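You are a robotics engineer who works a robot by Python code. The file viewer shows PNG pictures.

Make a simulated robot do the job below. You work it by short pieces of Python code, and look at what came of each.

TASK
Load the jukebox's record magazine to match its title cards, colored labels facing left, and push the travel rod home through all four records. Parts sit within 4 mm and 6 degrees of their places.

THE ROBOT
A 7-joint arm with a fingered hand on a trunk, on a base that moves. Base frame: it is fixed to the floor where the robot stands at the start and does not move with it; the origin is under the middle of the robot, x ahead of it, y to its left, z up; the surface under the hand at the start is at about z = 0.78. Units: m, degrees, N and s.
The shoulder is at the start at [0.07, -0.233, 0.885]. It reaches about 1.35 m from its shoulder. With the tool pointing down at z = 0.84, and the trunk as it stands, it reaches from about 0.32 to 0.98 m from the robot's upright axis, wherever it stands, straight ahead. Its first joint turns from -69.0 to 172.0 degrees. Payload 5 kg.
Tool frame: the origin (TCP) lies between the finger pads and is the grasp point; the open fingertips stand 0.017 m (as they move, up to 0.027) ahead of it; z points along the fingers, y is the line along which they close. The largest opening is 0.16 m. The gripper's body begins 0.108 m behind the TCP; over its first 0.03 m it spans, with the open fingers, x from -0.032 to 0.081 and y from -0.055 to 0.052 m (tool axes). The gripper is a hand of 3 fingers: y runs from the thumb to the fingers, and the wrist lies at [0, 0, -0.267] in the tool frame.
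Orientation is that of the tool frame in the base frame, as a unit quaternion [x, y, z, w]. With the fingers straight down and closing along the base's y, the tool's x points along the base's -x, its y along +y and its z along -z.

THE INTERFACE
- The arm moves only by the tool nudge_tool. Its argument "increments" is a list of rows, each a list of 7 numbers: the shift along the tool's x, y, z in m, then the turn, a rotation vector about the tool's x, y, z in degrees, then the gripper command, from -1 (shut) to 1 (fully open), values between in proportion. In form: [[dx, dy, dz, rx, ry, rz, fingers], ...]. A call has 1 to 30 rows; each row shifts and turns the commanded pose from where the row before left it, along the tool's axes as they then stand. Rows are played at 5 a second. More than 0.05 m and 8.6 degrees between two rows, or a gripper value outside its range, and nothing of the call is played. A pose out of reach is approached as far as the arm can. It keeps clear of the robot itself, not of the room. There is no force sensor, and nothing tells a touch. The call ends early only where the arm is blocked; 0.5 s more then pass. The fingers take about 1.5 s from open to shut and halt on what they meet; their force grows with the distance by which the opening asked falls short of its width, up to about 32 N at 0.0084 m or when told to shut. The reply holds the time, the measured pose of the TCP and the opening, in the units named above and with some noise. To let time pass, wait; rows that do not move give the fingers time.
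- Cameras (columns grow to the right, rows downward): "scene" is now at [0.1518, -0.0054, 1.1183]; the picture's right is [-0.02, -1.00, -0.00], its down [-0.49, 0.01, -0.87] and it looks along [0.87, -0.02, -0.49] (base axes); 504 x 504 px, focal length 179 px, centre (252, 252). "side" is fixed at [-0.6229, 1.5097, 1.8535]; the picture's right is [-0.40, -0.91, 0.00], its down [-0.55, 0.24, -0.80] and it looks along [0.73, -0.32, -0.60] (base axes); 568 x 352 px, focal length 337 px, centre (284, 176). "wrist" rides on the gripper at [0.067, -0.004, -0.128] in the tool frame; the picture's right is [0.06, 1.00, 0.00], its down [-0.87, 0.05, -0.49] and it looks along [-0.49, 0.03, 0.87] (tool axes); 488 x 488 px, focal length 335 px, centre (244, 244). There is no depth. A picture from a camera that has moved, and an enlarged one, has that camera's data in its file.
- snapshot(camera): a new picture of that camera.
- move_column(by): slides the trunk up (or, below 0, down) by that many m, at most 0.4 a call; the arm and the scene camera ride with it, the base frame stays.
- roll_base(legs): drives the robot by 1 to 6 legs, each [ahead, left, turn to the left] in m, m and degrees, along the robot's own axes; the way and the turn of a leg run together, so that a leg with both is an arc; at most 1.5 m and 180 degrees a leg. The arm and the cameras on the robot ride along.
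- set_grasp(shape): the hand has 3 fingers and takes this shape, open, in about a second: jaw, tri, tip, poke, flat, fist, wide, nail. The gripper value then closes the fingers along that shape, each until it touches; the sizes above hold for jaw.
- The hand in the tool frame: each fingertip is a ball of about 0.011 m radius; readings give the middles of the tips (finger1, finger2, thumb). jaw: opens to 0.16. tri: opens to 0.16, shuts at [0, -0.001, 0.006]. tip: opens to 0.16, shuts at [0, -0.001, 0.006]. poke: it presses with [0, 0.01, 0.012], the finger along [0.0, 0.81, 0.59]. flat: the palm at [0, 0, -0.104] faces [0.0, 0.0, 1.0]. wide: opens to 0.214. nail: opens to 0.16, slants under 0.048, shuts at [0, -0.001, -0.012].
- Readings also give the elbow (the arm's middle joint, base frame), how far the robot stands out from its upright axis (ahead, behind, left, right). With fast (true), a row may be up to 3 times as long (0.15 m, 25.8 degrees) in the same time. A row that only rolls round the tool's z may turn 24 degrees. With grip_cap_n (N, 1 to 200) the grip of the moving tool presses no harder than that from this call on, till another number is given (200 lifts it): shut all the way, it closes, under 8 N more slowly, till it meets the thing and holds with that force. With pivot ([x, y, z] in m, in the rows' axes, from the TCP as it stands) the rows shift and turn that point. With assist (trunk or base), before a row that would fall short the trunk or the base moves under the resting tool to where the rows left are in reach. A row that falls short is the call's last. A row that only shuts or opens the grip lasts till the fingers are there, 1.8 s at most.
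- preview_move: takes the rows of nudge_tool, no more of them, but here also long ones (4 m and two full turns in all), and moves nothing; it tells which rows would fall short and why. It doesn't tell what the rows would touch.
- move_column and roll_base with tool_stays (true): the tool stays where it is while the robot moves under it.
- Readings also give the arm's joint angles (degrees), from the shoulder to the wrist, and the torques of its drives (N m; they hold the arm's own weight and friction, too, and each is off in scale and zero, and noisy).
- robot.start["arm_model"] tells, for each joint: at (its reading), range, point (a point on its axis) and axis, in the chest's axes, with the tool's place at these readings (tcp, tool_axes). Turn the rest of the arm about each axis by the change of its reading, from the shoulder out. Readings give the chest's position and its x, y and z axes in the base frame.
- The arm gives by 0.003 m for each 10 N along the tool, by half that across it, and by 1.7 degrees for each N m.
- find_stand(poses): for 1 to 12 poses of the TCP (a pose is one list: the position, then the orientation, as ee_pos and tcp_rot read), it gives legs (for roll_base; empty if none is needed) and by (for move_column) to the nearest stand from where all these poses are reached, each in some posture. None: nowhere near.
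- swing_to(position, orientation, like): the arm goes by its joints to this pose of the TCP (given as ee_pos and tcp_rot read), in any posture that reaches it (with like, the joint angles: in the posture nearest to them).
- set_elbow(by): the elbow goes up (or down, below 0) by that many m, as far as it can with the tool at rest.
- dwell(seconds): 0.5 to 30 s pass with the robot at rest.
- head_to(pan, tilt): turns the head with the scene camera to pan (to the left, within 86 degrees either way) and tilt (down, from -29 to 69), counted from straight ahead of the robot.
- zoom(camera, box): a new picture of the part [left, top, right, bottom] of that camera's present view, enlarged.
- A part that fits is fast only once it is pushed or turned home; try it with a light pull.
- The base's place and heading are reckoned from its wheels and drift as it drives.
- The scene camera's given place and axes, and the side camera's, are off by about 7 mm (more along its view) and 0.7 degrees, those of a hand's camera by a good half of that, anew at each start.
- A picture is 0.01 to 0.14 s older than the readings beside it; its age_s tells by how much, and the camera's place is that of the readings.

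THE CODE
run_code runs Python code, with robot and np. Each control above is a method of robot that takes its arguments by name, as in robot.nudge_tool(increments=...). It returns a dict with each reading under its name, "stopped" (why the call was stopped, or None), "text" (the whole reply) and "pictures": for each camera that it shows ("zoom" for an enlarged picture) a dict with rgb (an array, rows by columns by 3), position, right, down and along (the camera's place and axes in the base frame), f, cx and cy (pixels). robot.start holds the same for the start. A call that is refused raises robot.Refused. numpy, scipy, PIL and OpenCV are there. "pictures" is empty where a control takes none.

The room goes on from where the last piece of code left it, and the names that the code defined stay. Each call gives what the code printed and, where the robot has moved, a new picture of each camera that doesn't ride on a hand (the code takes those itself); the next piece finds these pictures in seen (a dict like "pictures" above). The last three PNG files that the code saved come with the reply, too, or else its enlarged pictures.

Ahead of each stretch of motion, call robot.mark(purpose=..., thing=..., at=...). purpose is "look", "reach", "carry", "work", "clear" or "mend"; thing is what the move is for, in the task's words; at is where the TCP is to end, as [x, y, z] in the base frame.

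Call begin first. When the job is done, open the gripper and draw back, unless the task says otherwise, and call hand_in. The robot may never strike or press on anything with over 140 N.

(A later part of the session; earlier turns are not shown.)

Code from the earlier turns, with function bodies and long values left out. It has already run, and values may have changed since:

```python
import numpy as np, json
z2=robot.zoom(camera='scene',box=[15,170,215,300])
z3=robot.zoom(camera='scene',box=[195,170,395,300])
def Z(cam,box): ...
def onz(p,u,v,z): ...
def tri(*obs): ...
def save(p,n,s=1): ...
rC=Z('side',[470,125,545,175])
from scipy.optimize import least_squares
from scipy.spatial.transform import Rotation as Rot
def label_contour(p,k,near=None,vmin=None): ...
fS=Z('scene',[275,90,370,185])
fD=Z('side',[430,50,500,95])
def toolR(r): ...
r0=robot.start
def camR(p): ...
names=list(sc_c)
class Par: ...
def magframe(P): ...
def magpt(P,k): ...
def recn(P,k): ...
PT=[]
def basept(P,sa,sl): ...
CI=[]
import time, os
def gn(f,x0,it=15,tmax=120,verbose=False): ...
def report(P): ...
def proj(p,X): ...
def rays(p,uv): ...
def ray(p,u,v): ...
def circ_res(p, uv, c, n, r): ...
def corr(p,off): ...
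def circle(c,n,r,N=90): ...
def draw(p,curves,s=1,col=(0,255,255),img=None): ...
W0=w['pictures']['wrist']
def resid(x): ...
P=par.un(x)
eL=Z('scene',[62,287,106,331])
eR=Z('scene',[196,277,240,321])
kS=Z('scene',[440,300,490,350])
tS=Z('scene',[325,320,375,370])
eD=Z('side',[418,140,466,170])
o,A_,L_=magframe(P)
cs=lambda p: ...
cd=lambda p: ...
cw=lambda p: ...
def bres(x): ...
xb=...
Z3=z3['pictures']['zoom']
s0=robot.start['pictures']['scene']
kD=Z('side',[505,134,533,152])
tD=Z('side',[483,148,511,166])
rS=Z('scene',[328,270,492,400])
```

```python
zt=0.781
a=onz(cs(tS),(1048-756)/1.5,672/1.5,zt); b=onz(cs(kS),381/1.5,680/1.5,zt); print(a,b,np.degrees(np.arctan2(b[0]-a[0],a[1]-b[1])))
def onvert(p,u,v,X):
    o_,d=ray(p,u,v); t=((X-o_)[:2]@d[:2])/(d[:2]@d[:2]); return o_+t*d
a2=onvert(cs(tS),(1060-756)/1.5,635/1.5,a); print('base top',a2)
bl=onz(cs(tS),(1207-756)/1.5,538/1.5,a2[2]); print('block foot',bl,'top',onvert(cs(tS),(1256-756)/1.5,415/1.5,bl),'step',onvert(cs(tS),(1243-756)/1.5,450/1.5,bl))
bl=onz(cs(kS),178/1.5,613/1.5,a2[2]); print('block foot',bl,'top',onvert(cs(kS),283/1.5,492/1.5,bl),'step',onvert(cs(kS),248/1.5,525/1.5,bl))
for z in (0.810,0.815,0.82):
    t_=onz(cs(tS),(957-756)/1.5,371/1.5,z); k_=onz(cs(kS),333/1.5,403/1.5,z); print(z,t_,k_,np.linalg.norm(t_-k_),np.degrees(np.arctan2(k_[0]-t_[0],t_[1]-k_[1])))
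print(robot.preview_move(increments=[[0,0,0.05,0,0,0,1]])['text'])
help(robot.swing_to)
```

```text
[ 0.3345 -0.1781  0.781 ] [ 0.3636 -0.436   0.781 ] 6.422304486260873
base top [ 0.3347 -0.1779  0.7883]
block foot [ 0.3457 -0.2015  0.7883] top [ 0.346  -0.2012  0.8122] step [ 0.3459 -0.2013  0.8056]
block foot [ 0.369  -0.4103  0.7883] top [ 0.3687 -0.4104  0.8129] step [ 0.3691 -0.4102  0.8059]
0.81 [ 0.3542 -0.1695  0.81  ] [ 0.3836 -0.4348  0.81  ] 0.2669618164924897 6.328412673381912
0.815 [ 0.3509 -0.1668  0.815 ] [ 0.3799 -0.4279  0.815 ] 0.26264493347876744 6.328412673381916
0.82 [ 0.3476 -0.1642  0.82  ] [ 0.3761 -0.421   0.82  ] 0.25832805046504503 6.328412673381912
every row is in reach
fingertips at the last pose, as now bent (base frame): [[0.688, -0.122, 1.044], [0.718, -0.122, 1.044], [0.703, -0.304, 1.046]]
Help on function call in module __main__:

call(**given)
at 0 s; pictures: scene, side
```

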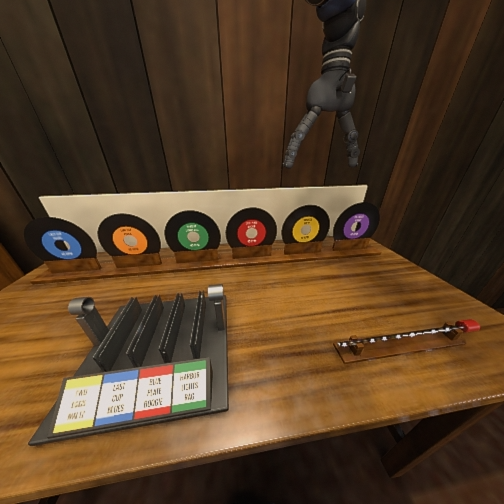

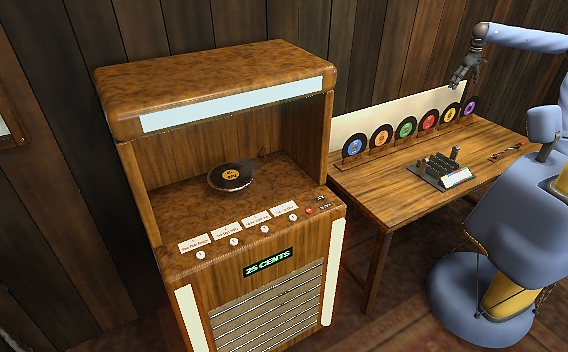

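```python
from scipy.spatial.transform import Slerp
UP=np.array([0,0,1.])
def Rdown(yaw_deg,tilt=0.):
    # fingers down, tool y along base y at yaw 0; tilt about the tool's y
    return Rot.from_euler('z',yaw_deg,degrees=True)*Rot.from_quat([0,1,0,0])*Rot.from_euler('y',tilt,degrees=True)
def to_rows(start,poses):
    p,R=start; rows=[]
    for q,Q,g in poses:
        rows.append([*R.inv().apply(np.array(q)-p),*np.degrees((R.inv()*Q).as_rotvec()),float(g)]); p,R=np.array(q),Q
    return [[float(v) for v in r] for r in rows]
cur=(np.array(r0['ee_pos']),Rot.from_quat(r0['tcp_rot']))
YAW=6.4
def slot(i): 
    o,a,l=magframe(P); X=o+l*(2.5-i)*P['mdim'][0]; X[2]=0.8853; return X
order=[('yellow',1),('blue',2),('red',3),('green',4)]
for base in (0,-180):
  for k,i in order:
    c=P['r'+k][:3]; s_=slot(i)
    ps=[(c+UP*0.13,Rdown(YAW+90+base),0),(c+UP*0.065,Rdown(YAW+90+base),0),(c+UP*0.13,Rdown(YAW+90+base),0),(s_+UP*0.2,Rdown(YAW+base),0),(s_+UP*0.065,Rdown(YAW+base),0)]
    print(base,k,robot.preview_move(increments=to_rows(cur,ps))['text'])
```

```text
0 yellow every row is in reach
fingertips at the last pose, as now bent (base frame): [[0.371, 0.336, 0.944], [0.401, 0.34, 0.944], [0.407, 0.157, 0.946]]
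0 blue would fall short: row 1, 2, 3, 4 (row 1: the arm would meet the robot's body; short by 0.285 m and 36.0 degrees; another posture of the arm reaches the last pose; with assist the robot looks for a place from which the rows are in reach)
fingertips at the last pose, as now bent (base frame): [[0.377, 0.287, 0.944], [0.407, 0.29, 0.944], [0.412, 0.107, 0.946]]
0 red every row is in reach
fingertips at the last pose, as now bent (base frame): [[0.383, 0.237, 0.944], [0.412, 0.24, 0.944], [0.418, 0.058, 0.947]]
0 green every row is in reach
fingertips at the last pose, as now bent (base frame): [[0.388, 0.187, 0.944], [0.418, 0.191, 0.944], [0.423, 0.008, 0.947]]
-180 yellow would fall short: row 4, 5 (row 4: joint 5, 7 at its end (1 is at the shoulder); short by 0.413 m and 65.0 degrees; another posture of the arm reaches the last pose; with assist the robot looks for a place from which the rows are in reach)
fingertips at the last pose, as now bent (base frame): [[0.421, 0.161, 0.944], [0.392, 0.157, 0.944], [0.386, 0.34, 0.946]]
-180 blue would fall short: row 1, 2, 3, 4, 5 (row 1: the arm would meet the robot's body; short by 0.291 m and 32.0 degrees; another posture of the arm reaches the last pose; with assist the robot looks for a place from which the rows are in reach)
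fingertips at the last pose, as now bent (base frame): [[0.427, 0.111, 0.944], [0.397, 0.108, 0.945], [0.392, 0.29, 0.946]]
-180 red would fall short: row 4, 5 (row 4: joint 5, 7 at its end (1 is at the shoulder); short by 0.276 m and 71.0 degrees; another posture of the arm reaches the last pose; with assist the robot looks for a place from which the rows are in reach)
fingertips at the last pose, as now bent (base frame): [[0.433, 0.061, 0.945], [0.403, 0.058, 0.945], [0.397, 0.241, 0.946]]
-180 green would fall short: row 4, 5 (row 4: joint 5, 7 at its end (1 is at the shoulder); short by 0.243 m and 76.0 degrees; another posture of the arm reaches the last pose; with assist the robot looks for a place from which the rows are in reach)
fingertips at the last pose, as now bent (base frame): [[0.438, 0.012, 0.945], [0.408, 0.008, 0.945], [0.403, 0.191, 0.946]]
at 0 s; pictures: scene, side
```

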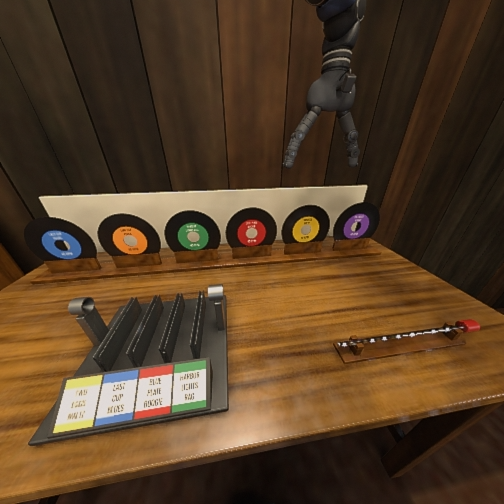

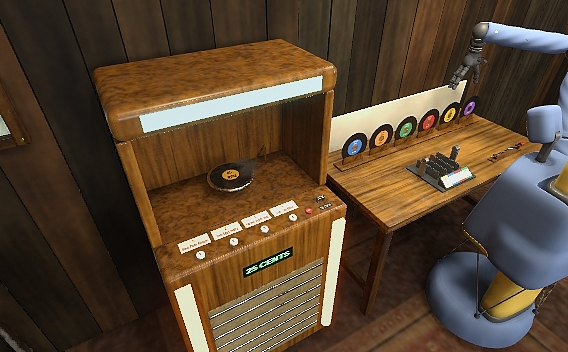

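```python
def pose7(p,R): return [float(v) for v in [*p,*R.as_quat()]]
cb=P['rblue'][:3]
knob=np.array([0.3855,-0.452,0.812])
home=o+L_*(-0.148); home[2]=0.885
allp=[pose7(cb+UP*0.13,Rdown(YAW+90)),pose7(cb+UP*0.065,Rdown(YAW+90)),pose7(slot(2)+UP*0.2,Rdown(YAW)),pose7(slot(2)+UP*0.065,Rdown(YAW))]
print(robot.find_stand(poses=allp)['text'])
allp2=allp+[pose7(P['ryellow'][:3]+UP*0.065,Rdown(YAW+90)),pose7(slot(1)+UP*0.2,Rdown(YAW)),pose7(slot(1)+UP*0.065,Rdown(YAW)),pose7(slot(4)+UP*0.065,Rdown(YAW)),pose7(knob,Rdown(YAW+90)),pose7(home,Rdown(YAW+90))]
print(robot.find_stand(poses=allp2)['text'])
for tilt in (0,-10,-20,-30,-40):
    R=Rdown(YAW+90,tilt); zt_=R.apply([0,0,1])
    g=cb-zt_*0.065
    ps=[(slot(1)+UP*0.15,Rdown(YAW),0),(g+UP*0.07,R,0),(g,R,0)]
    print(tilt,zt_,robot.preview_move(increments=to_rows(cur,ps))['text'].split('\n')[0])
for yw in (90,-90):
    ps=[(knob+UP*0.1,Rdown(YAW+yw),0),(knob,Rdown(YAW+yw),0),(knob+UP*0.075,Rdown(YAW+yw),0),(home-L_*0.28,Rdown(YAW+yw),0),(home,Rdown(YAW+yw),0)]
    print(yw,robot.preview_move(increments=to_rows(cur,ps))['text'].split('\n')[0])
```

```text
legs: [[0.0, 0.225, 0.0]]
by: 0.1
legs: [[0.0, 0.3, 0.0]]
by: 0.0
0 [ 0.  0. -1.] would fall short: row 2, 3 (row 2: the arm would meet the robot's body; short by 0.236 m and 54.0 degrees; no clear posture reaches the last pose from here; it does with the base 0.141 m ahead and 0.141 to the left and the trunk moved by 0.15; it does with the tool turned by [30.0, 3.0, 0.0] degrees about the base axes; with assist the robot looks for a place from which the rows are in reach)
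-10 [-0.0194  0.1726 -0.9848] would fall short: row 2, 3 (row 2: the arm would meet the robot's body; short by 0.187 m and 44.0 degrees; no clear posture reaches the last pose from here; it does with the base 0.071 m ahead and 0.071 to the left and the trunk moved by 0.15; it does with the tool turned by [15.0, 2.0, 0.0] degrees about the base axes; with assist the robot looks for a place from which the rows are in reach)
-20 [-0.0381  0.3399 -0.9397] would fall short: row 2, 3 (row 2: the arm would meet the robot's body; short by 0.11 m and 27.0 degrees; the last pose is in reach with the trunk moved by 0.05 m; with assist the robot looks for a place from which the rows are in reach)
-30 [-0.0557  0.4969 -0.866 ] every row is in reach
-40 [-0.0717  0.6388 -0.766 ] every row is in reach
90 would fall short: row 1, 2, 3, 4 (row 1: joint 1, 5 at its end (1 is at the shoulder); short by 0.241 m and 52.0 degrees; another posture of the arm reaches the last pose; with assist the robot looks for a place from which the rows are in reach)
-90 would fall short: row 1, 2, 3, 4, 5 (row 1: joint 1, 5 at its end (1 is at the shoulder); short by 0.241 m and 46.0 degrees; another posture of the arm reaches the last pose; with assist the robot looks for a place from which the rows are in reach)
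at 0 s; pictures: scene, side
```

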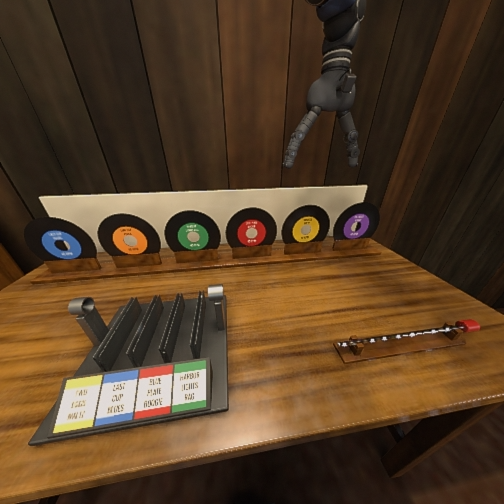

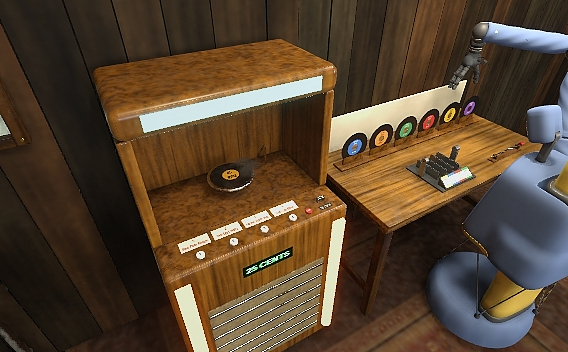

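```python
def seq_rec(k,i):
    c=P['r'+k][:3]; s_=slot(i)
    return [(c+UP*0.13,Rdown(YAW+90),0),(c+UP*0.065,Rdown(YAW+90),0),(c+UP*0.13,Rdown(YAW+90),0),(s_+UP*0.19,Rdown(YAW),0),(s_+UP*0.065,Rdown(YAW),0),(s_+UP*0.13,Rdown(YAW),0)]
def seq_rod(tilt=0):
    R=Rdown(YAW+90,tilt)
    return [(slot(4)+UP*0.14,Rdown(YAW),0),(knob+UP*0.1,R,0),(knob,R,0),(knob+UP*0.075,R,0),(home-L_*0.28,R,0),(home,R,0),(home+UP*0.15,R,0)]
def test(seq,sh):
    t=robot.preview_move(increments=to_rows(cur,[(p-np.array(sh),R,g) for p,R,g in seq]))['text'].split('\n')[0]
    return 'ok' if t.startswith('every') else t[18:130]
t0=time.time()
for dy in (0.2,0.25,0.3):
  for dz in (0,0.1,0.2,0.3):
    sh=[-0.08*dy,dy,dz]
    print(sh,'|',test(seq_rec('yellow',1)+seq_rec('blue',2),sh),'|',test(seq_rec('red',3)+seq_rec('green',4),sh),'|',test(seq_rod(),sh))
    if time.time()-t0>600: break
print(time.time()-t0)
```

```text
[-0.016, 0.2, 0] | row 1, 3, 7, 8, 9, 10 (row 1: joint 3, 5 at its end (1 is at the shoulder); short by 0.079 m and 35.0 degrees; a | ok | row 2, 3, 4, 5, 6 (row 2: joint 1, 5 at its end (1 is at the shoulder); short by 0.423 m and 68.0 degrees; anoth
[-0.016, 0.2, 0.1] | row 7 (row 7: the arm would meet the robot's body; short by 0.009 m and 2.0 degrees; another posture of the arm  | ok | row 2, 3, 4, 5 (row 2: joint 1, 5 at its end (1 is at the shoulder); short by 0.329 m and 53.0 degrees; another 
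[-0.016, 0.2, 0.2] | row 7 (row 7: the arm would meet the robot's body; short by 0.007 m and 2.0 degrees; another posture of the arm  | ok | row 2, 3, 4, 5, 6, 7 (row 2: joint 1, 4 at its end (1 is at the shoulder); short by 0.481 m and 77.0 degrees; an
[-0.016, 0.2, 0.3] | ok | row 5, 6, 11, 12 (row 5: joint 3, 4 at its end (1 is at the shoulder); short by 0.052 m and 0.0 degrees; the las | row 1, 2, 3, 4, 5, 6, 7 (row 1: joint 4 at its end (1 is at the shoulder); short by 0.017 m and 0.0 degrees; the
[-0.02, 0.25, 0] | row 1, 2, 3, 4, 7, 8, 9 (row 1: joint 3, 5 at its end (1 is at the shoulder); short by 0.162 m and 59.0 degrees; | ok | row 2, 3, 4, 5, 6, 7 (row 2: joint 1, 5 at its end (1 is at the shoulder); short by 0.484 m and 77.0 degrees; an
[-0.02, 0.25, 0.1] | ok | ok | row 2, 3, 4, 5, 6 (row 2: joint 1, 5 at its end (1 is at the shoulder); short by 0.384 m and 61.0 degrees; anoth
[-0.02, 0.25, 0.2] | ok | row 5, 11 (row 5: joint 1, 3, 4 at its end (1 is at the shoulder); short by 0.008 m and 0.0 degrees; another pos | row 2, 3, 4, 5, 6, 7 (row 2: joint 1, 4 at its end (1 is at the shoulder); short by 0.481 m and 77.0 degrees; an
[-0.02, 0.25, 0.3] | row 11, 12 (row 11: joint 3, 4 at its end (1 is at the shoulder); short by 0.052 m and 0.0 degrees; another post | row 5, 6, 11, 12 (row 5: joint 4 at its end (1 is at the shoulder); short by 0.116 m and 0.0 degrees; the last p | row 1, 2, 3, 4, 5, 6, 7 (row 1: joint 3, 4 at its end (1 is at the shoulder); short by 0.024 m and 1.0 degrees; 
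[-0.024, 0.3, 0] | row 1, 2, 3, 4 (row 1: joint 3, 5 at its end (1 is at the shoulder); short by 0.226 m and 69.0 degrees; another  | row 4, 10 (row 4: joint 1, 5 at its end (1 is at the shoulder); short by 0.032 m and 8.0 degrees; another postur | row 2, 3, 4, 5, 6, 7 (row 2: joint 1, 5 at its end (1 is at the shoulder); short by 0.546 m and 87.0 degrees; an
[-0.024, 0.3, 0.1] | row 1, 3 (row 1: joint 3, 5 at its end (1 is at the shoulder); short by 0.059 m and 16.0 degrees; another postur | ok | row 2, 3, 4, 5, 6 (row 2: joint 1, 5 at its end (1 is at the shoulder); short by 0.439 m and 71.0 degrees; anoth
[-0.024, 0.3, 0.2] | row 11 (row 11: joint 4 at its end (1 is at the shoulder); short by 0.018 m and 0.0 degrees; another posture of  | row 5, 11, 12 (row 5: joint 1, 3, 4 at its end (1 is at the shoulder); short by 0.031 m and 0.0 degrees; another | row 2, 3, 4, 5, 6, 7 (row 2: joint 1, 4, 5 at its end (1 is at the shoulder); short by 0.368 m and 58.0 degrees;
[-0.024, 0.3, 0.3] | row 5, 6, 11, 12 (row 5: joint 3, 4 at its end (1 is at the shoulder); short by 0.062 m and 0.0 degrees; the las | row 4, 5, 6, 7, 10, 11, 12 (row 4: joint 4 at its end (1 is at the shoulder); short by 0.01 m and 2.0 degrees; t | row 1, 2, 3, 4, 5, 6, 7 (row 1: joint 4 at its end (1 is at the shoulder); short by 0.032 m and 0.0 degrees; the
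28.854246854782104
at 0 s; pictures: scene, side
```

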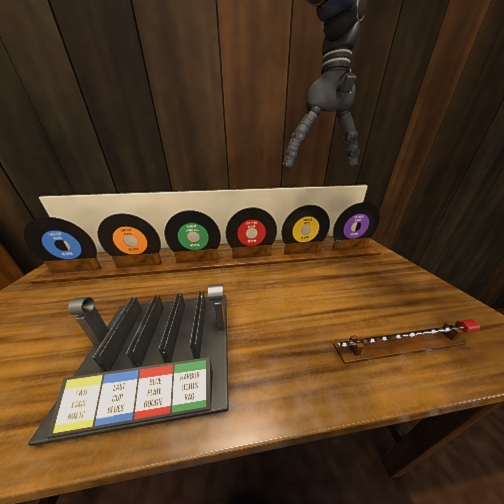

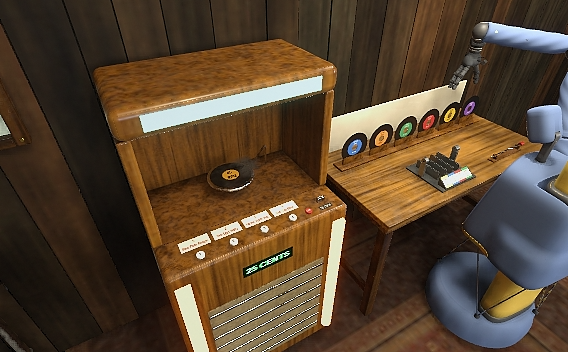

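```python
AM=robot.start['arm_model']
q_at=np.array(AM['at']); RNG=np.array(AM['range']); AP=np.array(AM['point']); AX=np.array(AM['axis']); AX/=np.linalg.norm(AX,axis=1)[:,None]
T0R=np.array(AM['tool_axes']).T; U,_,Vt=np.linalg.svd(T0R); T0R=U@Vt; T0p=np.array(AM['tcp'])
def rotm(a,t):
    K=np.array([[0,-a[2],a[1]],[a[2],0,-a[0]],[-a[1],a[0],0]]); return np.eye(3)+np.sin(t)*K+(1-np.cos(t))*K@K
def fk(q):
    R=np.eye(3);t=np.zeros(3);pts=[];axs=[]
    for i in range(7):
        pts.append(R@AP[i]+t); axs.append(R@AX[i])
        Ri=rotm(AX[i],np.radians(q[i]-q_at[i])); t=t+R@(AP[i]-Ri@AP[i]); R=R@Ri
    return R@T0p+t,R@T0R,np.array(pts),np.array(axs)
def ik(p,Rm,q0,it=60,center=0.0):
    q=np.array(q0,float)
    for _ in range(it):
        x,R,pts,ax=fk(q); e=np.r_[p-x,0.3*Rot.from_matrix(Rm@R.T).as_rotvec()]
        if np.linalg.norm(e)<2e-4: return q,True
        J=np.vstack([np.cross(ax,x-pts).T,0.3*ax.T]); free=np.ones(7,bool)
        for _ in range(3):
            Jf=J*free; dq=np.degrees(Jf.T@np.linalg.solve(Jf@Jf.T+1e-4*np.eye(6),e))
            bad=((q<=RNG[:,0])&(dq<0))|((q>=RNG[:,1])&(dq>0))
            if not (bad&free).any(): break
            free&=~bad
        dq*=min(1,20/np.abs(dq).max()); q=np.clip(q+dq,RNG[:,0],RNG[:,1])
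    return q,False
chest0=np.array(r0['chest position'])
def sols(p,R,sh=(0,0,0),n=40,hd=0):
    Rz=Rot.from_euler('z',-hd,degrees=True)
    pp=Rz.apply(np.array(p)-np.array(sh))-chest0; Rm=(Rz*R).as_matrix(); out=[]; rs=np.random.RandomState(0)
    for _ in range(n):
        q,ok=ik(pp,Rm,RNG[:,0]+rs.rand(7)*(RNG[:,1]-RNG[:,0]))
        if ok: out.append((np.minimum(q-RNG[:,0],RNG[:,1]-q).min(),q,fk(q)[2][3]+chest0))
    out.sort(key=lambda a:a[1][0]); return out
t0=time.time()
for nm,p,R in [('knob',knob,Rdown(YAW+90)),('home',home,Rdown(YAW+90)),('slot4',slot(4)+UP*0.065,Rdown(YAW))]:
  for sh in [(0,0,0),(-0.02,0.25,0.1)]:
    print(nm,sh)
    for m,q,e in sols(p,R,sh)[::3]: print('  ',round(m),np.round(q),np.round(e,2))
print(time.time()-t0)
```

```text
knob (0, 0, 0)
   0 [ 13. 118.  15. 141. -84.  40. -43.] [ 0.04 -0.72  1.16]
   1 [ 14. 119.  14. 141. -83.  40. -43.] [ 0.04 -0.72  1.17]
   0 [ 15. 147.  -9. 141. -47.  40. -42.] [-0.02 -0.54  1.35]
   0 [154. -23. 111. 141.  45.  40. -40.] [ 0.32 -0.05  1.36]
knob (-0.02, 0.25, 0.1)
code22:24: RuntimeWarning: divide by zero encountered in scalar divide
  dq*=min(1,20/np.abs(dq).max()); q=np.clip(q+dq,RNG[:,0],RNG[:,1])
   0 [  2. 147. -40. 122. -31.  32. -69.] [ 0.08 -0.56  1.34]
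   15 [ 16. 132. -32. 121. -58.  28. -75.] [ 0.   -0.66  1.24]
   1 [ 31. 116. -29. 120. -83.  22. -79.] [-0.02 -0.75  1.1 ]
   0 [111.   4.  83. 120.  84.  21. -43.] [ 0.59 -0.31  1.09]
   1 [112.   4.  83. 120.  83.  22. -43.] [ 0.59 -0.31  1.1 ]
   23 [132.   4. 100. 121.  55.  29. -47.] [ 0.49 -0.31  1.26]
home (0, 0, 0)
   0 [128.  22. -78. 130. -84.  44.  18.] [ 0.48 -0.41  1.23]
   5 [132.  23. -83. 130. -79.  45.  18.] [ 0.46 -0.42  1.25]
   13 [ 151.   22. -104.  131.  -55.   48.   21.] [ 0.34 -0.41  1.35]
home (-0.02, 0.25, 0.1)
   0 [-22. 136.  50. 144. -61.  37.  -4.] [ 0.25 -0.6   1.27]
   0 [-10. 147.  31. 144. -43.  37.  -4.] [ 0.18 -0.52  1.36]
   0 [ 154.   46. -125.  144.  -65.   37.   -4.] [ 0.27 -0.62  1.25]
   0 [ 169.   35. -146.  144.  -46.   37.   -4.] [ 0.19 -0.54  1.34]
slot4 (0, 0, 0)
   0 [135.  15. -79. 120. -84.  48. 106.] [ 0.46 -0.34  1.28]
   1 [ 169.   11. -119.  123.  -29.   58.  119.] [ 0.19 -0.31  1.43]
slot4 (-0.02, 0.25, 0.1)
   2 [-44. 137.  89. 140. -82.  45.  93.] [ 0.37 -0.59  1.2 ]
   0 [-13. 147.  48. 140. -48.  46.  94.] [ 0.2  -0.51  1.36]
   0 [-13. 147.  48. 140. -48.  46.  94.] [ 0.2  -0.51  1.36]
   4 [ 156.   39. -117.  140.  -62.   45.   94.] [ 0.27 -0.56  1.3 ]
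   1 [ 169.   32. -135.  140.  -45.   46.   94.] [ 0.19 -0.5   1.36]
9.174935817718506
at 0 s; pictures: none, as the robot has not moved
```

```python
def best(p,R,sh,hd=0,q0=None):
    Rz=Rot.from_euler('z',-hd,degrees=True)
    pp=Rz.apply(np.array(p)-np.array(sh))-chest0; Rm=(Rz*R).as_matrix()
    q,ok=ik(pp,Rm,[150,25,-115,110,-60,50,60] if q0 is None else q0,it=40)
    if not ok: return -1,q
    mg=lambda q:np.minimum(q-RNG[:,0],RNG[:,1]-q).min()
    bq=q
    for sgn in (1,-1):
        qq=q.copy(); prev=None
        for _ in range(14):
            x,R_,pts,ax=fk(qq); J=np.vstack([np.cross(ax,x-pts).T,ax.T]); n=np.linalg.svd(J)[2][-1]
            n=n*np.sign(n[4])*sgn if prev is None else n*np.sign(n@prev); prev=n
            q2,ok=ik(pp,Rm,np.clip(qq+7*n,RNG[:,0],RNG[:,1]),it=4)
            if not ok or mg(q2)<mg(qq)-0.01: break
            qq=q2
            if mg(qq)>mg(bq): bq=qq
    return mg(bq),bq
keys={'yel':(P['ryellow'][:3]+UP*0.13,Rdown(YAW+90)),'blue':(cb+UP*0.13,Rdown(YAW+90)),'s4hi':(slot(4)+UP*0.19,Rdown(YAW)),'s4':(slot(4)+UP*0.065,Rdown(YAW)),
 'knob':(knob,Rdown(YAW+90)),'pre':(home-L_*0.28,Rdown(YAW+90)),'home':(home,Rdown(YAW+90))}
import warnings; warnings.simplefilter('ignore')
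t0=time.time(); print(list(keys))
for dx in (0,-0.1,-0.2):
  for dy in (-0.2,0,0.15,0.25):
    for dz in (0,0.1,0.2):
        if time.time()-t0>300: break
        print((dx,dy,dz),[round(best(p,R,(dx,dy,dz))[0]) for p,R in keys.values()])
print(time.time()-t0)
```

```text
['yel', 'blue', 's4hi', 's4', 'knob', 'pre', 'home']
(0, -0.2, 0) [15, -1, 12, 19, -1, 12, 25]
(0, -0.2, 0.1) [18, -1, 19, 17, -1, 6, 23]
(0, -0.2, 0.2) [21, -1, 18, 15, -1, 3, 20]
(0, 0, 0) [7, -1, 10, 20, -1, 8, 14]
(0, 0, 0.1) [12, -1, 18, 16, -1, 1, 8]
(0, 0, 0.2) [15, -1, 17, 11, -1, -1, 5]
(0, 0.15, 0) [0, -1, 4, 14, -1, -1, 6]
(0, 0.15, 0.1) [4, 1, 13, 6, -1, 0, -1]
(0, 0.15, 0.2) [9, 4, 8, 0, -1, 2, -1]
(0, 0.25, 0) [-1, 9, -1, 9, -1, -1, 4]
(0, 0.25, 0.1) [0, 13, 7, 2, -1, -1, -1]
(0, 0.25, 0.2) [5, 14, 4, -1, -1, -1, -1]
(-0.1, -0.2, 0) [8, -1, 13, 17, 7, 21, 24]
(-0.1, -0.2, 0.1) [15, -1, 17, 17, 2, 18, 23]
(-0.1, -0.2, 0.2) [17, -1, 17, 16, 1, 15, 21]
(-0.1, 0, 0) [3, -1, 12, 19, -1, 11, 23]
(-0.1, 0, 0.1) [9, -1, 18, 25, -1, 14, 18]
(-0.1, 0, 0.2) [13, -1, 23, 21, 2, 11, 15]
(-0.1, 0.15, 0) [-1, -1, 7, 16, -1, 1, 17]
(-0.1, 0.15, 0.1) [4, -1, 14, 16, -1, 5, 11]
(-0.1, 0.15, 0.2) [8, -1, 18, 12, -1, 7, 8]
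(-0.1, 0.25, 0) [-1, 3, 2, 11, -1, -1, 12]
(-0.1, 0.25, 0.1) [0, 7, 10, 13, -1, -1, 10]
(-0.1, 0.25, 0.2) [4, 10, 15, 8, -1, 0, 7]
(-0.2, -0.2, 0) [-1, -1, 9, 13, 15, 21, 21]
(-0.2, -0.2, 0.1) [7, -1, 13, 15, 15, 23, 22]
(-0.2, -0.2, 0.2) [12, -1, 15, 15, 14, 23, 21]
(-0.2, 0, 0) [-1, -1, 12, 21, 0, 11, 23]
(-0.2, 0, 0.1) [3, -1, 19, 26, 5, 14, 26]
(-0.2, 0, 0.2) [11, -1, 25, 29, 7, 16, 27]
(-0.2, 0.15, 0) [-1, -1, 8, 17, -1, 4, 19]
(-0.2, 0.15, 0.1) [0, -1, 15, 24, -1, 6, 21]
(-0.2, 0.15, 0.2) [7, -1, 22, 23, 0, 9, 21]
(-0.2, 0.25, 0) [-1, -1, 6, 14, -1, -1, 15]
(-0.2, 0.25, 0.1) [-1, -1, 12, 19, -1, 1, 15]
(-0.2, 0.25, 0.2) [4, 1, 19, 20, -1, 5, 18]
4.288477182388306
at 0 s; pictures: none, as the robot has not moved
```

```python
keys3={'red':(P['rred'][:3]+UP*0.13,Rdown(YAW+90)),'green':(P['rgreen'][:3]+UP*0.13,Rdown(YAW+90)),'s2hi':(slot(2)+UP*0.19,Rdown(YAW)),'s4':(slot(4)+UP*0.065,Rdown(YAW)),
 'knob':(knob,Rdown(YAW+90)),'knobhi':(knob+UP*0.08,Rdown(YAW+90)),'pre':(home-L_*0.28,Rdown(YAW+90)),'home':(home,Rdown(YAW+90))}
t0=time.time(); res=[]
for hd in (0,-10,-20):
 for dx in (-0.05,-0.1,-0.15,-0.2):
  for dy in (-0.15,-0.08,0,0.08,0.15):
    for dz in (0.1,0.15,0.2):
        if time.time()-t0>300: break
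        m=[round(best(p,R,(dx,dy,dz),hd)[0]) for p,R in keys3.values()]; res.append((min(m),(dx,dy,dz,hd),m))
res.sort(key=lambda a:-a[0]); print(list(keys3))
for a in res[:8]: print(a)
for a in [a for a in res if a[1][3]==0][:8]: print(a)
```

```text
['red', 'green', 's2hi', 's4', 'knob', 'knobhi', 'pre', 'home']
(10, (-0.05, 0.08, 0.2, -20), [22, 10, 21, 20, 13, 10, 16, 15])
(10, (-0.1, 0.15, 0.2, -20), [20, 12, 26, 22, 11, 10, 18, 19])
(9, (-0.15, -0.08, 0.2, 0), [18, 9, 18, 26, 10, 9, 17, 26])
(9, (-0.1, 0, 0.2, -10), [20, 10, 19, 26, 11, 9, 16, 20])
(9, (-0.05, 0.08, 0.15, -20), [21, 9, 22, 22, 11, 9, 17, 16])
(9, (-0.1, 0.15, 0.15, -20), [18, 11, 22, 24, 10, 9, 17, 20])
(8, (-0.1, 0, 0.15, -10), [19, 8, 20, 27, 9, 9, 17, 21])
(8, (-0.2, 0.08, 0.2, -10), [14, 8, 23, 29, 10, 9, 17, 26])
(9, (-0.15, -0.08, 0.2, 0), [18, 9, 18, 26, 10, 9, 17, 26])
(7, (-0.15, -0.08, 0.15, 0), [17, 7, 18, 26, 9, 7, 18, 27])
(5, (-0.1, -0.08, 0.1, 0), [16, 9, 19, 27, 5, 6, 14, 23])
(5, (-0.2, 0, 0.2, 0), [14, 13, 24, 29, 7, 5, 16, 27])
(4, (-0.1, -0.08, 0.15, 0), [18, 11, 20, 27, 4, 6, 12, 22])
(4, (-0.1, -0.08, 0.2, 0), [20, 13, 19, 27, 4, 5, 11, 21])
(4, (-0.15, -0.08, 0.1, 0), [13, 4, 18, 27, 8, 5, 20, 29])
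(3, (-0.2, -0.08, 0.2, 0), [14, 3, 17, 26, 11, 9, 20, 29])
at 0 s; pictures: none, as the robot has not moved
```

```python
from math import comb
def bez(C,t):
    n=len(C)-1; return sum(comb(n,i)*np.outer((1-t)**(n-i)*t**i,C[i]) for i in range(n+1))
def sm(t): t=np.clip(t,0,1); return t*t*(3-2*t)
def prof(n,ramp=0.3):
    t=(np.arange(n)+0.5)/n; v=np.minimum(1,np.minimum(t,1-t)/ramp); v=np.sin(v*np.pi/2); s=np.cumsum(v); return s/s[-1]
def curve(C,R0,R1,g0,g1,n=None,rwin=(0,1),gwin=(0,1),vmax=0.045,wmax=8.2,ramp=0.3):
    C=[np.array(c,float) for c in C]; tt=np.linspace(0,1,400); B=bez(C,tt); d=np.r_[0,np.cumsum(np.linalg.norm(np.diff(B,axis=0),axis=1))]
    rv=(R1*R0.inv()).as_rotvec()
    for n in ([n] if n else range(2,60)):
        s=prof(n,ramp); pos=np.stack([np.interp(s*d[-1],d,B[:,i]) for i in range(3)],1)
        fr=np.clip((s-rwin[0])/(rwin[1]-rwin[0]),0,1); fg=np.clip((s-gwin[0])/(gwin[1]-gwin[0]),0,1)
        if np.linalg.norm(np.diff(np.vstack([C[0],pos]),axis=0),axis=1).max()<=vmax and np.diff(np.r_[0,fr]).max()*np.degrees(np.linalg.norm(rv))<=wmax: break
    return [(pos[i],Rot.from_rotvec(rv*fr[i])*R0,g0+(g1-g0)*fg[i]) for i in range(n)]
G=lambda w:w/0.08-1
last=r0; LOG=[]
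def state(r): return np.array(r['ee_pos']),Rot.from_quat(r['tcp_rot'])
def show(r,goal=None):
    p,R=state(r); s=f"t={r['clock']} stopped={r['stopped']} p={p} gap={r['finger_gap']} q={r['joint angles']} chest={r['chest position']}"
    if goal is not None: s+=f"\n  err mm={np.round((p-goal[0])*1e3,1)} deg={np.round(np.degrees((R*goal[1].inv()).as_rotvec()),2)}"
    print(s)
def go(poses,start=None,**kw):
    global last,cmd
    rows=to_rows(start if start is not None else cmd,poses)
    assert len(rows)<=30,len(rows)
    last=robot.nudge_tool(increments=rows,**kw); LOG.append(last)
    cmd=(np.array(poses[-1][0]),poses[-1][1]); show(last,cmd)
    if last['stopped']: print(last['text']); cmd=state(last)
    return last
def prev(poses,start=None): return robot.preview_move(increments=to_rows(start if start is not None else cmd,poses))['text'].split('\n')[0]
cmd=cur
print(test(seq_rec('blue',2)[:3],(-0.03,0.25,0.15)),'|',test(seq_rec('blue',2)[3:]+seq_rec('red',3)+seq_rec('green',4),(-0.15,-0.08,0.15)),'|',test(seq_rod(),(-0.15,-0.08,0.15)))
cy=P['ryellow'][:3]+A_*0.001
hov=cy+UP*0.125
ps=curve([cmd[0],hov+UP*0.04,hov],cmd[1],Rdown(YAW+90),1,G(0.04),rwin=(0,0.95))
print(len(ps),prev(ps))
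robot.mark(purpose='reach',thing='yellow record Two Eggs Waltz',at=[float(v) for v in cy+UP*0.065])
go(ps)
wp=robot.snapshot(camera='wrist'); print([k for k in wp]); save(wp['pictures']['wrist'],'a.png',2)
```

```text
ok | ok | ok
16 every row is in reach
t=4.3 stopped=None p=[ 0.7289 -0.208   1.0106] gap=0.0408 q=[156.9, 19.0, -142.7, 92.7, -70.5, 59.4, -42.9] chest=[0.0032, -0.003, 0.8835]
  err mm=[-1.8  1.7 -0.1] deg=[-0.17  0.15  0.09]
['stopped', 'text', 'taken', 'pictures']
at 4 s; pictures: scene, side, a.png
```

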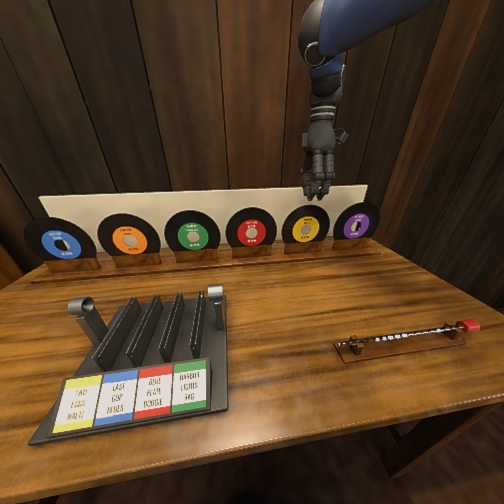

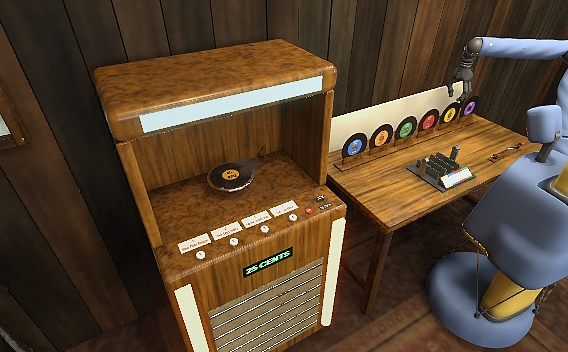

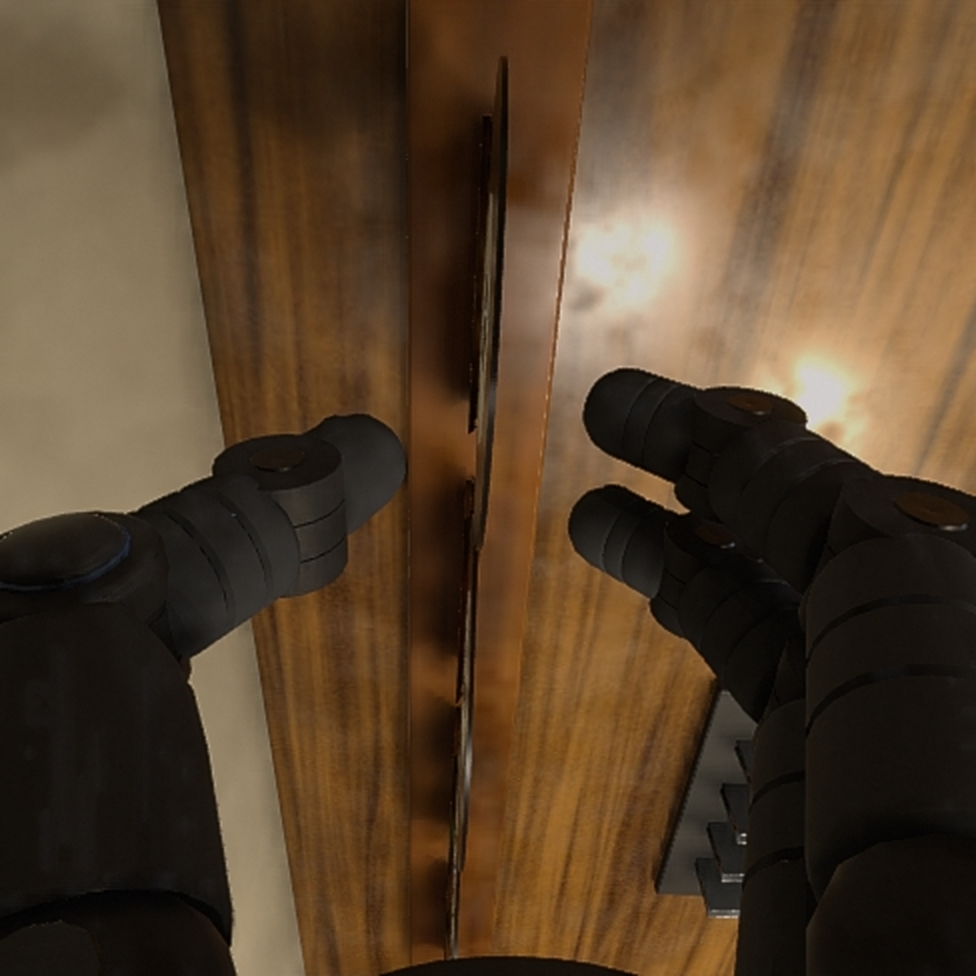

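```python
print(last['text'])
W1=wp['pictures']['wrist']; r1=last
def tipsW(r): 
    p,R=state(r); return p+R.apply(np.array(r['fingertips']))
cv=[circle(P['r'+k][:3]+A_*d,recn(P,k),0.0875) for k in ['yellow','red'] for d in (0.001,)]
def ball(p,X,r=0.011):
    n=X-p['position']; D_=np.linalg.norm(n); n=n/D_; return circle(X-n*r*r/D_,n,r*np.sqrt(1-(r/D_)**2))
W1z=Z('wrist',[130,10,400,300])
q=cw(W1z); save(draw(q,cv+[ball(q,X) for X in tipsW(last)],2),'a.png')
f1S=Z('scene',[280,140,364,224]); q=cs(f1S); save(draw(q,[ball(q,X) for X in tipsW(last)],2),'b.png')
f1D=Z('side',[425,60,505,110]); q=cd(f1D); save(draw(q,[ball(q,X) for X in tipsW(last)],2),'c.png')
```

```text
clock: 4.3
ee_pos: [0.7289, -0.208, 1.0106]
tcp_rot: [0.746, -0.666, 0.0, 0.002]
finger_gap: 0.0408
shape: jaw
fingertips: [[0.0144, 0.0303, 0.0064], [-0.0151, 0.0304, 0.0079], [-0.0007, -0.0317, 0.0049]]
joint angles: [156.9, 19.0, -142.7, 92.7, -70.5, 59.4, -42.9]
joint torques: [46.28, -8.64, 12.34, -13.76, 0.09, -0.09, 0.05]
elbow: [0.311, -0.3964, 1.3696]
joints allow a turn about the tool's z of: [220.0, -130.0]
trunk travel left (down, up): [-0.275, 0.665]
robot x, y, heading: [0.0008, 0.0007, 0.0]
stands out: [0.813, 0.28, 0.28, 0.495]
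chest position: [0.0032, -0.003, 0.8835]
chest axes: [[1.0, 0.0, -0.0036], [0.0, 1.0, 0.0031], [0.0036, -0.0031, 1.0]]
head pan, tilt: [-1.2, 29.0]
at 4 s; pictures: a.png, b.png, c.png
```

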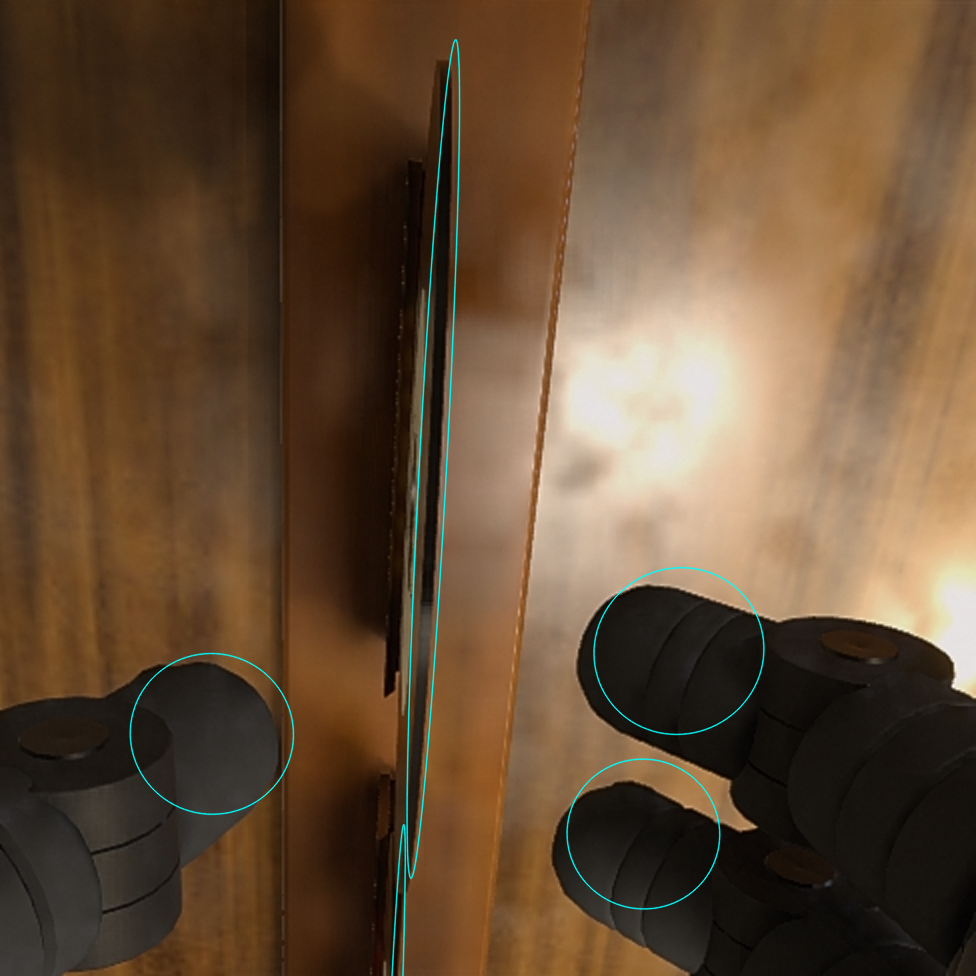

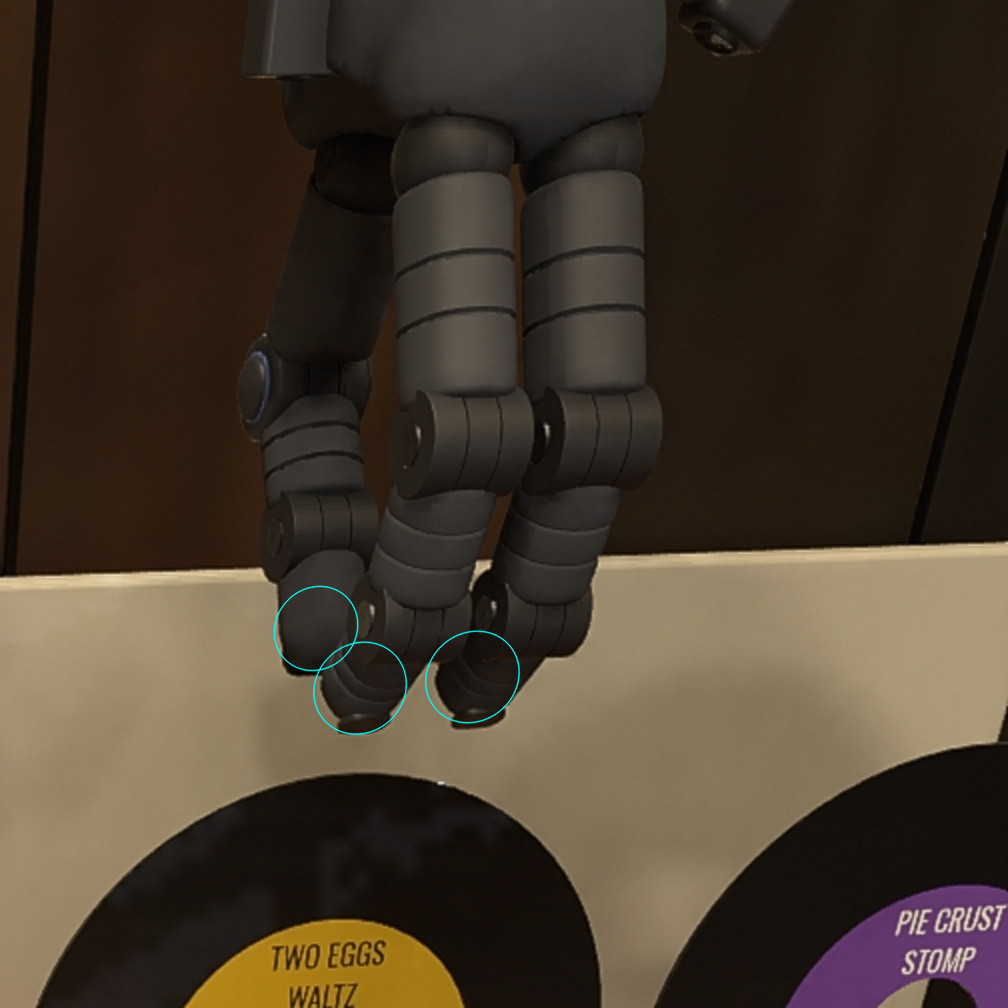

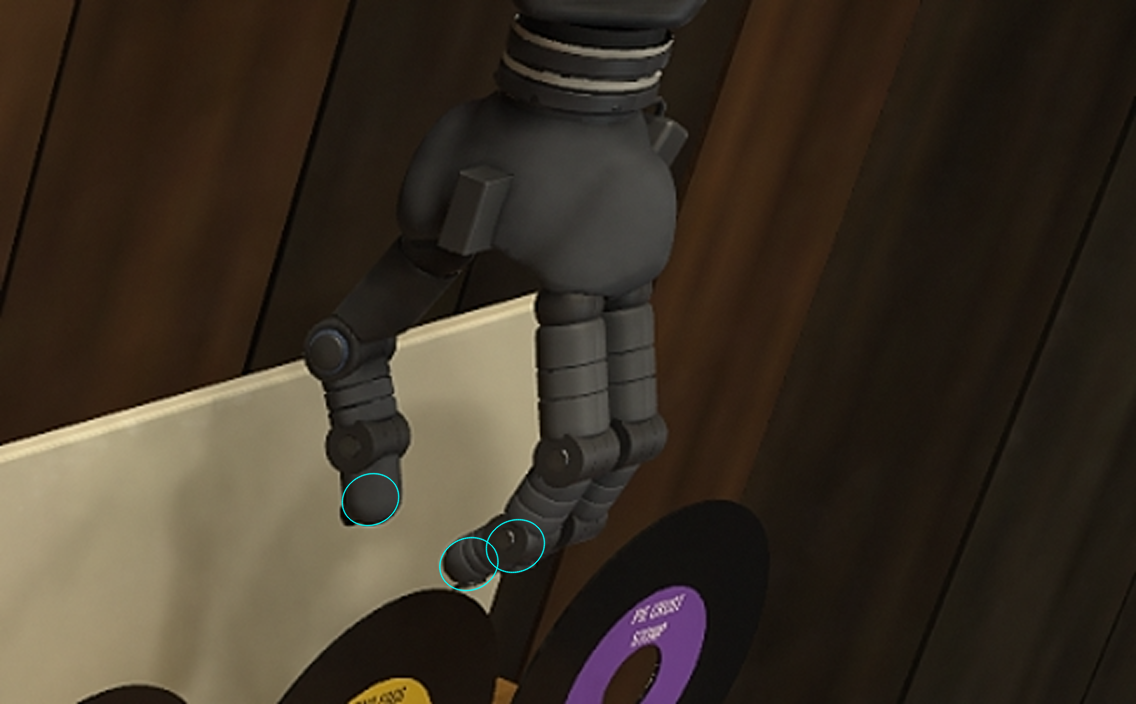

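```python
def ball_res(p,uv,X,r):
    d=rays(p,uv); d/=np.linalg.norm(d,axis=1)[:,None]; v=X-p['position']
    return np.linalg.norm(v-np.outer(d@v,[1,1,1])*d,axis=1)-r
def shiftpic(p,r,e):
    # apply a small correction e (mm-level pose noise of readings r) to a hand camera picture
    pos,R=state(r); dR=Rot.from_rotvec(e[3:]); q=dict(p)
    q['position']=pos+e[:3]+dR.apply(p['position']-pos)
    for k in('right','down','along'): q[k]=dR.apply(p[k])
    return q
def toolpt(r,X,e=np.zeros(6)):
    pos,R=state(r); return pos+e[:3]+(Rot.from_rotvec(e[3:])*R).apply(X)
P1=P
par=Par()
for k in P1: par.add(k,P1[k])
par.add('e0',np.zeros(6)); par.add('e1',np.zeros(6)); par.add('rb',[0.0105])
ft=lambda r,i:np.array([(0.015,-0.015,0)[i],r['fingertips'][i][1],(0.006,0.006,0.005)[i]])
BALL=[('wrist',W1z,r1,'e1',0,[(577,665),(595,612),(648,586),(598,715)]),('wrist',W1z,r1,'e1',1,[(553,850),(575,802),(625,782),(572,900)]),('wrist',W1z,r1,'e1',2,[(280,742),(258,688),(205,662),(258,797)]),
 ('wrist',W0,r0,'e0',0,[(842,425),(855,393),(890,380)]),('wrist',W0,r0,'e0',2,[(148,452),(132,413),(92,399)]),
 ('scene',f1S,r1,'e1',0,[(436,680),(448,708)]),('scene',f1S,r1,'e1',1,[(322,685),(335,714)]),('scene',f1S,r1,'e1',2,[(279,630),(279,600)])]
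def resid1(x):
    P=par.un(x); R=[]
    for c,s in(('scene',1),('side',1),('wrist',0.6)):
        R.append(P[c]/(s*np.array([.005,.005,.008,.009,.009,.009])))
    for e in('e0','e1'): R.append(P[e]/np.array([.0006]*3+[.002]*3))
    R.append((P['rb']-0.0107)/0.0005)
    for cam,p,uv,fn,s in PT[:32]+PT[37:]: R.append((proj(corr(p,P[cam]),fn(P))-uv)/s)
    for p,cam,uv,rr,e,i in [(fS,'scene',(150,790),r0,'e0',0),(fS,'scene',(824,779),r0,'e0',2),(fD,'side',(402,592),r0,'e0',0),(fD,'side',(338,561),r0,'e0',1),(fD,'side',(733,501),r0,'e0',2),(f1D,'side',(371,498),r1,'e1',2),(f1D,'side',(467,562),r1,'e1',1)]:
        R.append((proj(corr(p,P[cam]),toolpt(rr,ft(rr,i),P[e]))-np.array(uv)/2)/2.5)
    for cam,p,uv,k,s in CI:
        q=corr(p,P[cam]); q=shiftpic(q,r0,P['e0']) if cam=='wrist' else q
        R.append(circ_res(q,uv,P['r'+k][:3],recn(P,k),P['rl'][0])/1.2)
    for cam,p,rr,e,i,uv in BALL:
        q=corr(p,P[cam]); q=shiftpic(q,rr,P[e]) if cam=='wrist' else q
        R.append(ball_res(q,np.array(uv)/2,toolpt(rr,ft(rr,i),P[e]),P['rb'][0])/0.001)
    q=shiftpic(corr(W1z,P['wrist']),r1,P['e1']); n=recn(P,'yellow')
    uv=proj(q,circle(P['ryellow'][:3]+n*0.001,n,0.0875,4000)); R.append((uv[uv[:,1].argmin()]-np.array([442,61])/2)/1.5)
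    for k in names: R.append([P['r'+k][3]/0.003,P['r'+k][4]/0.012,(P['r'+k][2]-P['rz'][0])/0.0004])
    R.append((P['ryaw']-P['mag'][2])/0.001); R.append((P['mdim'][:2]-[0.05,0.07])/0.0001)
    return np.concatenate([np.ravel(r) for r in R])
def gn(f,x0,it=15,tmax=120,verbose=False,h=1e-6):
    x=np.array(x0,float); lam=1e-4; r=f(x); t0=time.time()
    for n in range(it):
        J=np.stack([(f(x+h*e)-r)/h for e in np.eye(len(x))],1)
        H=J.T@J; g=J.T@r; ok=False
        for _ in range(8):
            dx=-np.linalg.solve(H+lam*np.diag(np.diag(H))+1e-9*np.eye(len(x)),g); r2=f(x+dx)
            if r2@r2<r@r: ok=True;break
            lam*=10
        if not ok: break
        imp=r@r-r2@r2; x=x+dx; r=r2; lam=max(lam/30,1e-12)
        if verbose: print(n,r@r)
        if imp<1e-3 or time.time()-t0>tmax: break
    return x,r,np.sqrt(np.abs(np.diag(np.linalg.inv(H+1e-9*np.eye(len(x))))))
x,r,s=gn(resid1,par.x,it=10); print(r@r,len(r))
P=par.un(x); sd=par.un(s)
for k in P: print(k,P[k],'+-',sd[k])
def intool(p,r):
    pos,R=state(r); q=dict(p); q['position']=R.inv().apply(p['position']-pos)
    for k in('right','down','along'): q[k]=R.inv().apply(p[k])
    return q
def onx(p,u,v,x):
    o_,d=ray(p,u,v); return o_+d*(x-o_[0])/d[0]
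q=intool(cw(W1),r1); print(q['position'],intool(cw(W0),r0)['position'])
for nm,u,v,xx in [('f dist',751,403,0.027),('f mid',930,511,0.029),('f2 dist',714,533,-0.003),('t dist',279,457,0.012),('t mid',62,550,0.016)]: print(nm,onx(q,u/2,v/2,xx))
qs=intool(cs(f1S),r1); qd=intool(cd(f1D),r1)
for nm,a,b in [('f dist',(368,617),(512,540)),('f mid',(411,443),(560,457)),('t dist',(277,532),(347,446)),('t mid',(257,385),(328,351))]: print(nm,tri((qs,a[0]/2,a[1]/2),(qd,b[0]/2,b[1]/2)))
```

```text
96.71736847726284 549
scene [ 0.0018  0.0004 -0.0016  0.0089  0.002   0.0091] +- [0.0014 0.0012 0.0011 0.0018 0.002  0.0012]
side [ 0.001   0.0032 -0.0023  0.0031 -0.0081 -0.0023] +- [0.0039 0.0027 0.0046 0.0016 0.0017 0.0017]
wrist [ 0.0004 -0.0026 -0.0075  0.002  -0.0051  0.0041] +- [0.0006 0.0006 0.0007 0.0029 0.0027 0.0025]
mag [0.4055 0.1732 0.1125 0.8367] +- [0.0013 0.0009 0.0023 0.0008]
mdim [0.05   0.07   0.0047] +- [0.0001 0.0001 0.0001]
base [0.1485 0.0947 0.1294 0.7908] +- [0.0005 0.0014 0.0006 0.0012]
ryaw [0.1125] +- [0.0024]
rl [0.0471] +- [0.0001]
rz [0.8854] +- [0.0008]
rblue [ 0.6438  0.5479  0.8854 -0.0003  0.0081] +- [0.0017 0.0012 0.0008 0.0025 0.0053]
rorange [ 0.6652  0.3588  0.8854 -0.0002  0.0137] +- [0.0014 0.001  0.0008 0.0027 0.006 ]
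rgreen [0.6862 0.1696 0.8854 0.0002 0.0122] +- [0.0011 0.0008 0.0008 0.0028 0.0066]
rred [ 0.7072 -0.0195  0.8855 -0.0008  0.0071] +- [0.0007 0.0006 0.0008 0.0022 0.0033]
ryellow [ 0.7288 -0.2087  0.8854  0.0015  0.0116] +- [0.0006 0.0006 0.0008 0.0023 0.0034]
rpurple [ 0.7503 -0.398   0.8853 -0.0006  0.0085] +- [0.0008 0.0009 0.0008 0.0022 0.0034]
e0 [ 0.0007  0.0001 -0.0004 -0.     -0.0006 -0.0005] +- [0.0005 0.0005 0.0005 0.0018 0.0019 0.0018]
e1 [-0.0006 -0.      0.0004 -0.0009  0.0011 -0.0005] +- [0.0005 0.0005 0.0005 0.0019 0.002  0.002 ]
rb [0.0111] +- [0.0002]
[ 0.0728 -0.0055 -0.1335] [ 0.0728 -0.003  -0.1342]
f dist [ 0.027   0.0464 -0.0148]
f mid [ 0.029   0.0561 -0.0562]
f2 dist [-0.003   0.0463 -0.014 ]
t dist [ 0.012  -0.0431 -0.0182]
t mid [ 0.016  -0.0621 -0.0568]
f dist (array([-0.0267,  0.0527, -0.0131]), [0.00023982851521161212, 0.0002398285152116487])
f mid (array([-0.0259,  0.0608, -0.0523]), [0.0005401866207703084, 0.0005401866207702843])
t dist (array([-0.0116, -0.0428, -0.0179]), [0.0007020679597831614, 0.0007020679597831182])
t mid (array([-0.0133, -0.0636, -0.0537]), [0.00036676429736665506, 0.00036676429736665127])
at 4 s; pictures: none, as the robot has not moved
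```

```python
def camtool(p):
    return np.array(p['position']),Rot.from_matrix(camR(p))
for p,r in((W0,r0),(W1,r1)):
    q=intool(p,r); print(q['position'],q['right'],q['along'])
GD=0.0775
gy=cmd[0].copy(); gy[2]=0.8854+GD
ps=curve([cmd[0],gy],cmd[1],cmd[1],G(0.04),G(0.022),n=5)+[(gy,cmd[1],-1)]
robot.mark(purpose='reach',thing='yellow record Two Eggs Waltz',at=[float(v) for v in gy])
go(ps,grip_cap_n=20)
print(last['fingertips'])
r2=last; W2=robot.snapshot(camera='wrist')['pictures']['wrist']; save(W2,'a.png',2)
f2D=Z('side',[425,70,505,120]); save(f2D,'b.png',2)
```

```text
[ 0.0668 -0.003  -0.1289] [0.0615 0.9982 0.0008] [-0.4882  0.0295  0.8722]
[ 0.0668 -0.0055 -0.1282] [0.062  0.9981 0.0025] [-0.4943  0.0284  0.8689]
t=7.0 stopped=None p=[ 0.7286 -0.2076  0.9632] gap=0.0001 q=[153.3, 22.9, -138.3, 96.6, -70.5, 53.5, -38.8] chest=[0.0033, -0.0032, 0.8837]
  err mm=[-2.1  2.1  0.3] deg=[-0.17  0.15  0.09]
[[0.0154, 0.0087, 0.0067], [-0.0156, 0.0088, 0.006], [0.0, -0.0092, 0.0038]]
at 7 s; pictures: scene, side, a.png, b.png
```

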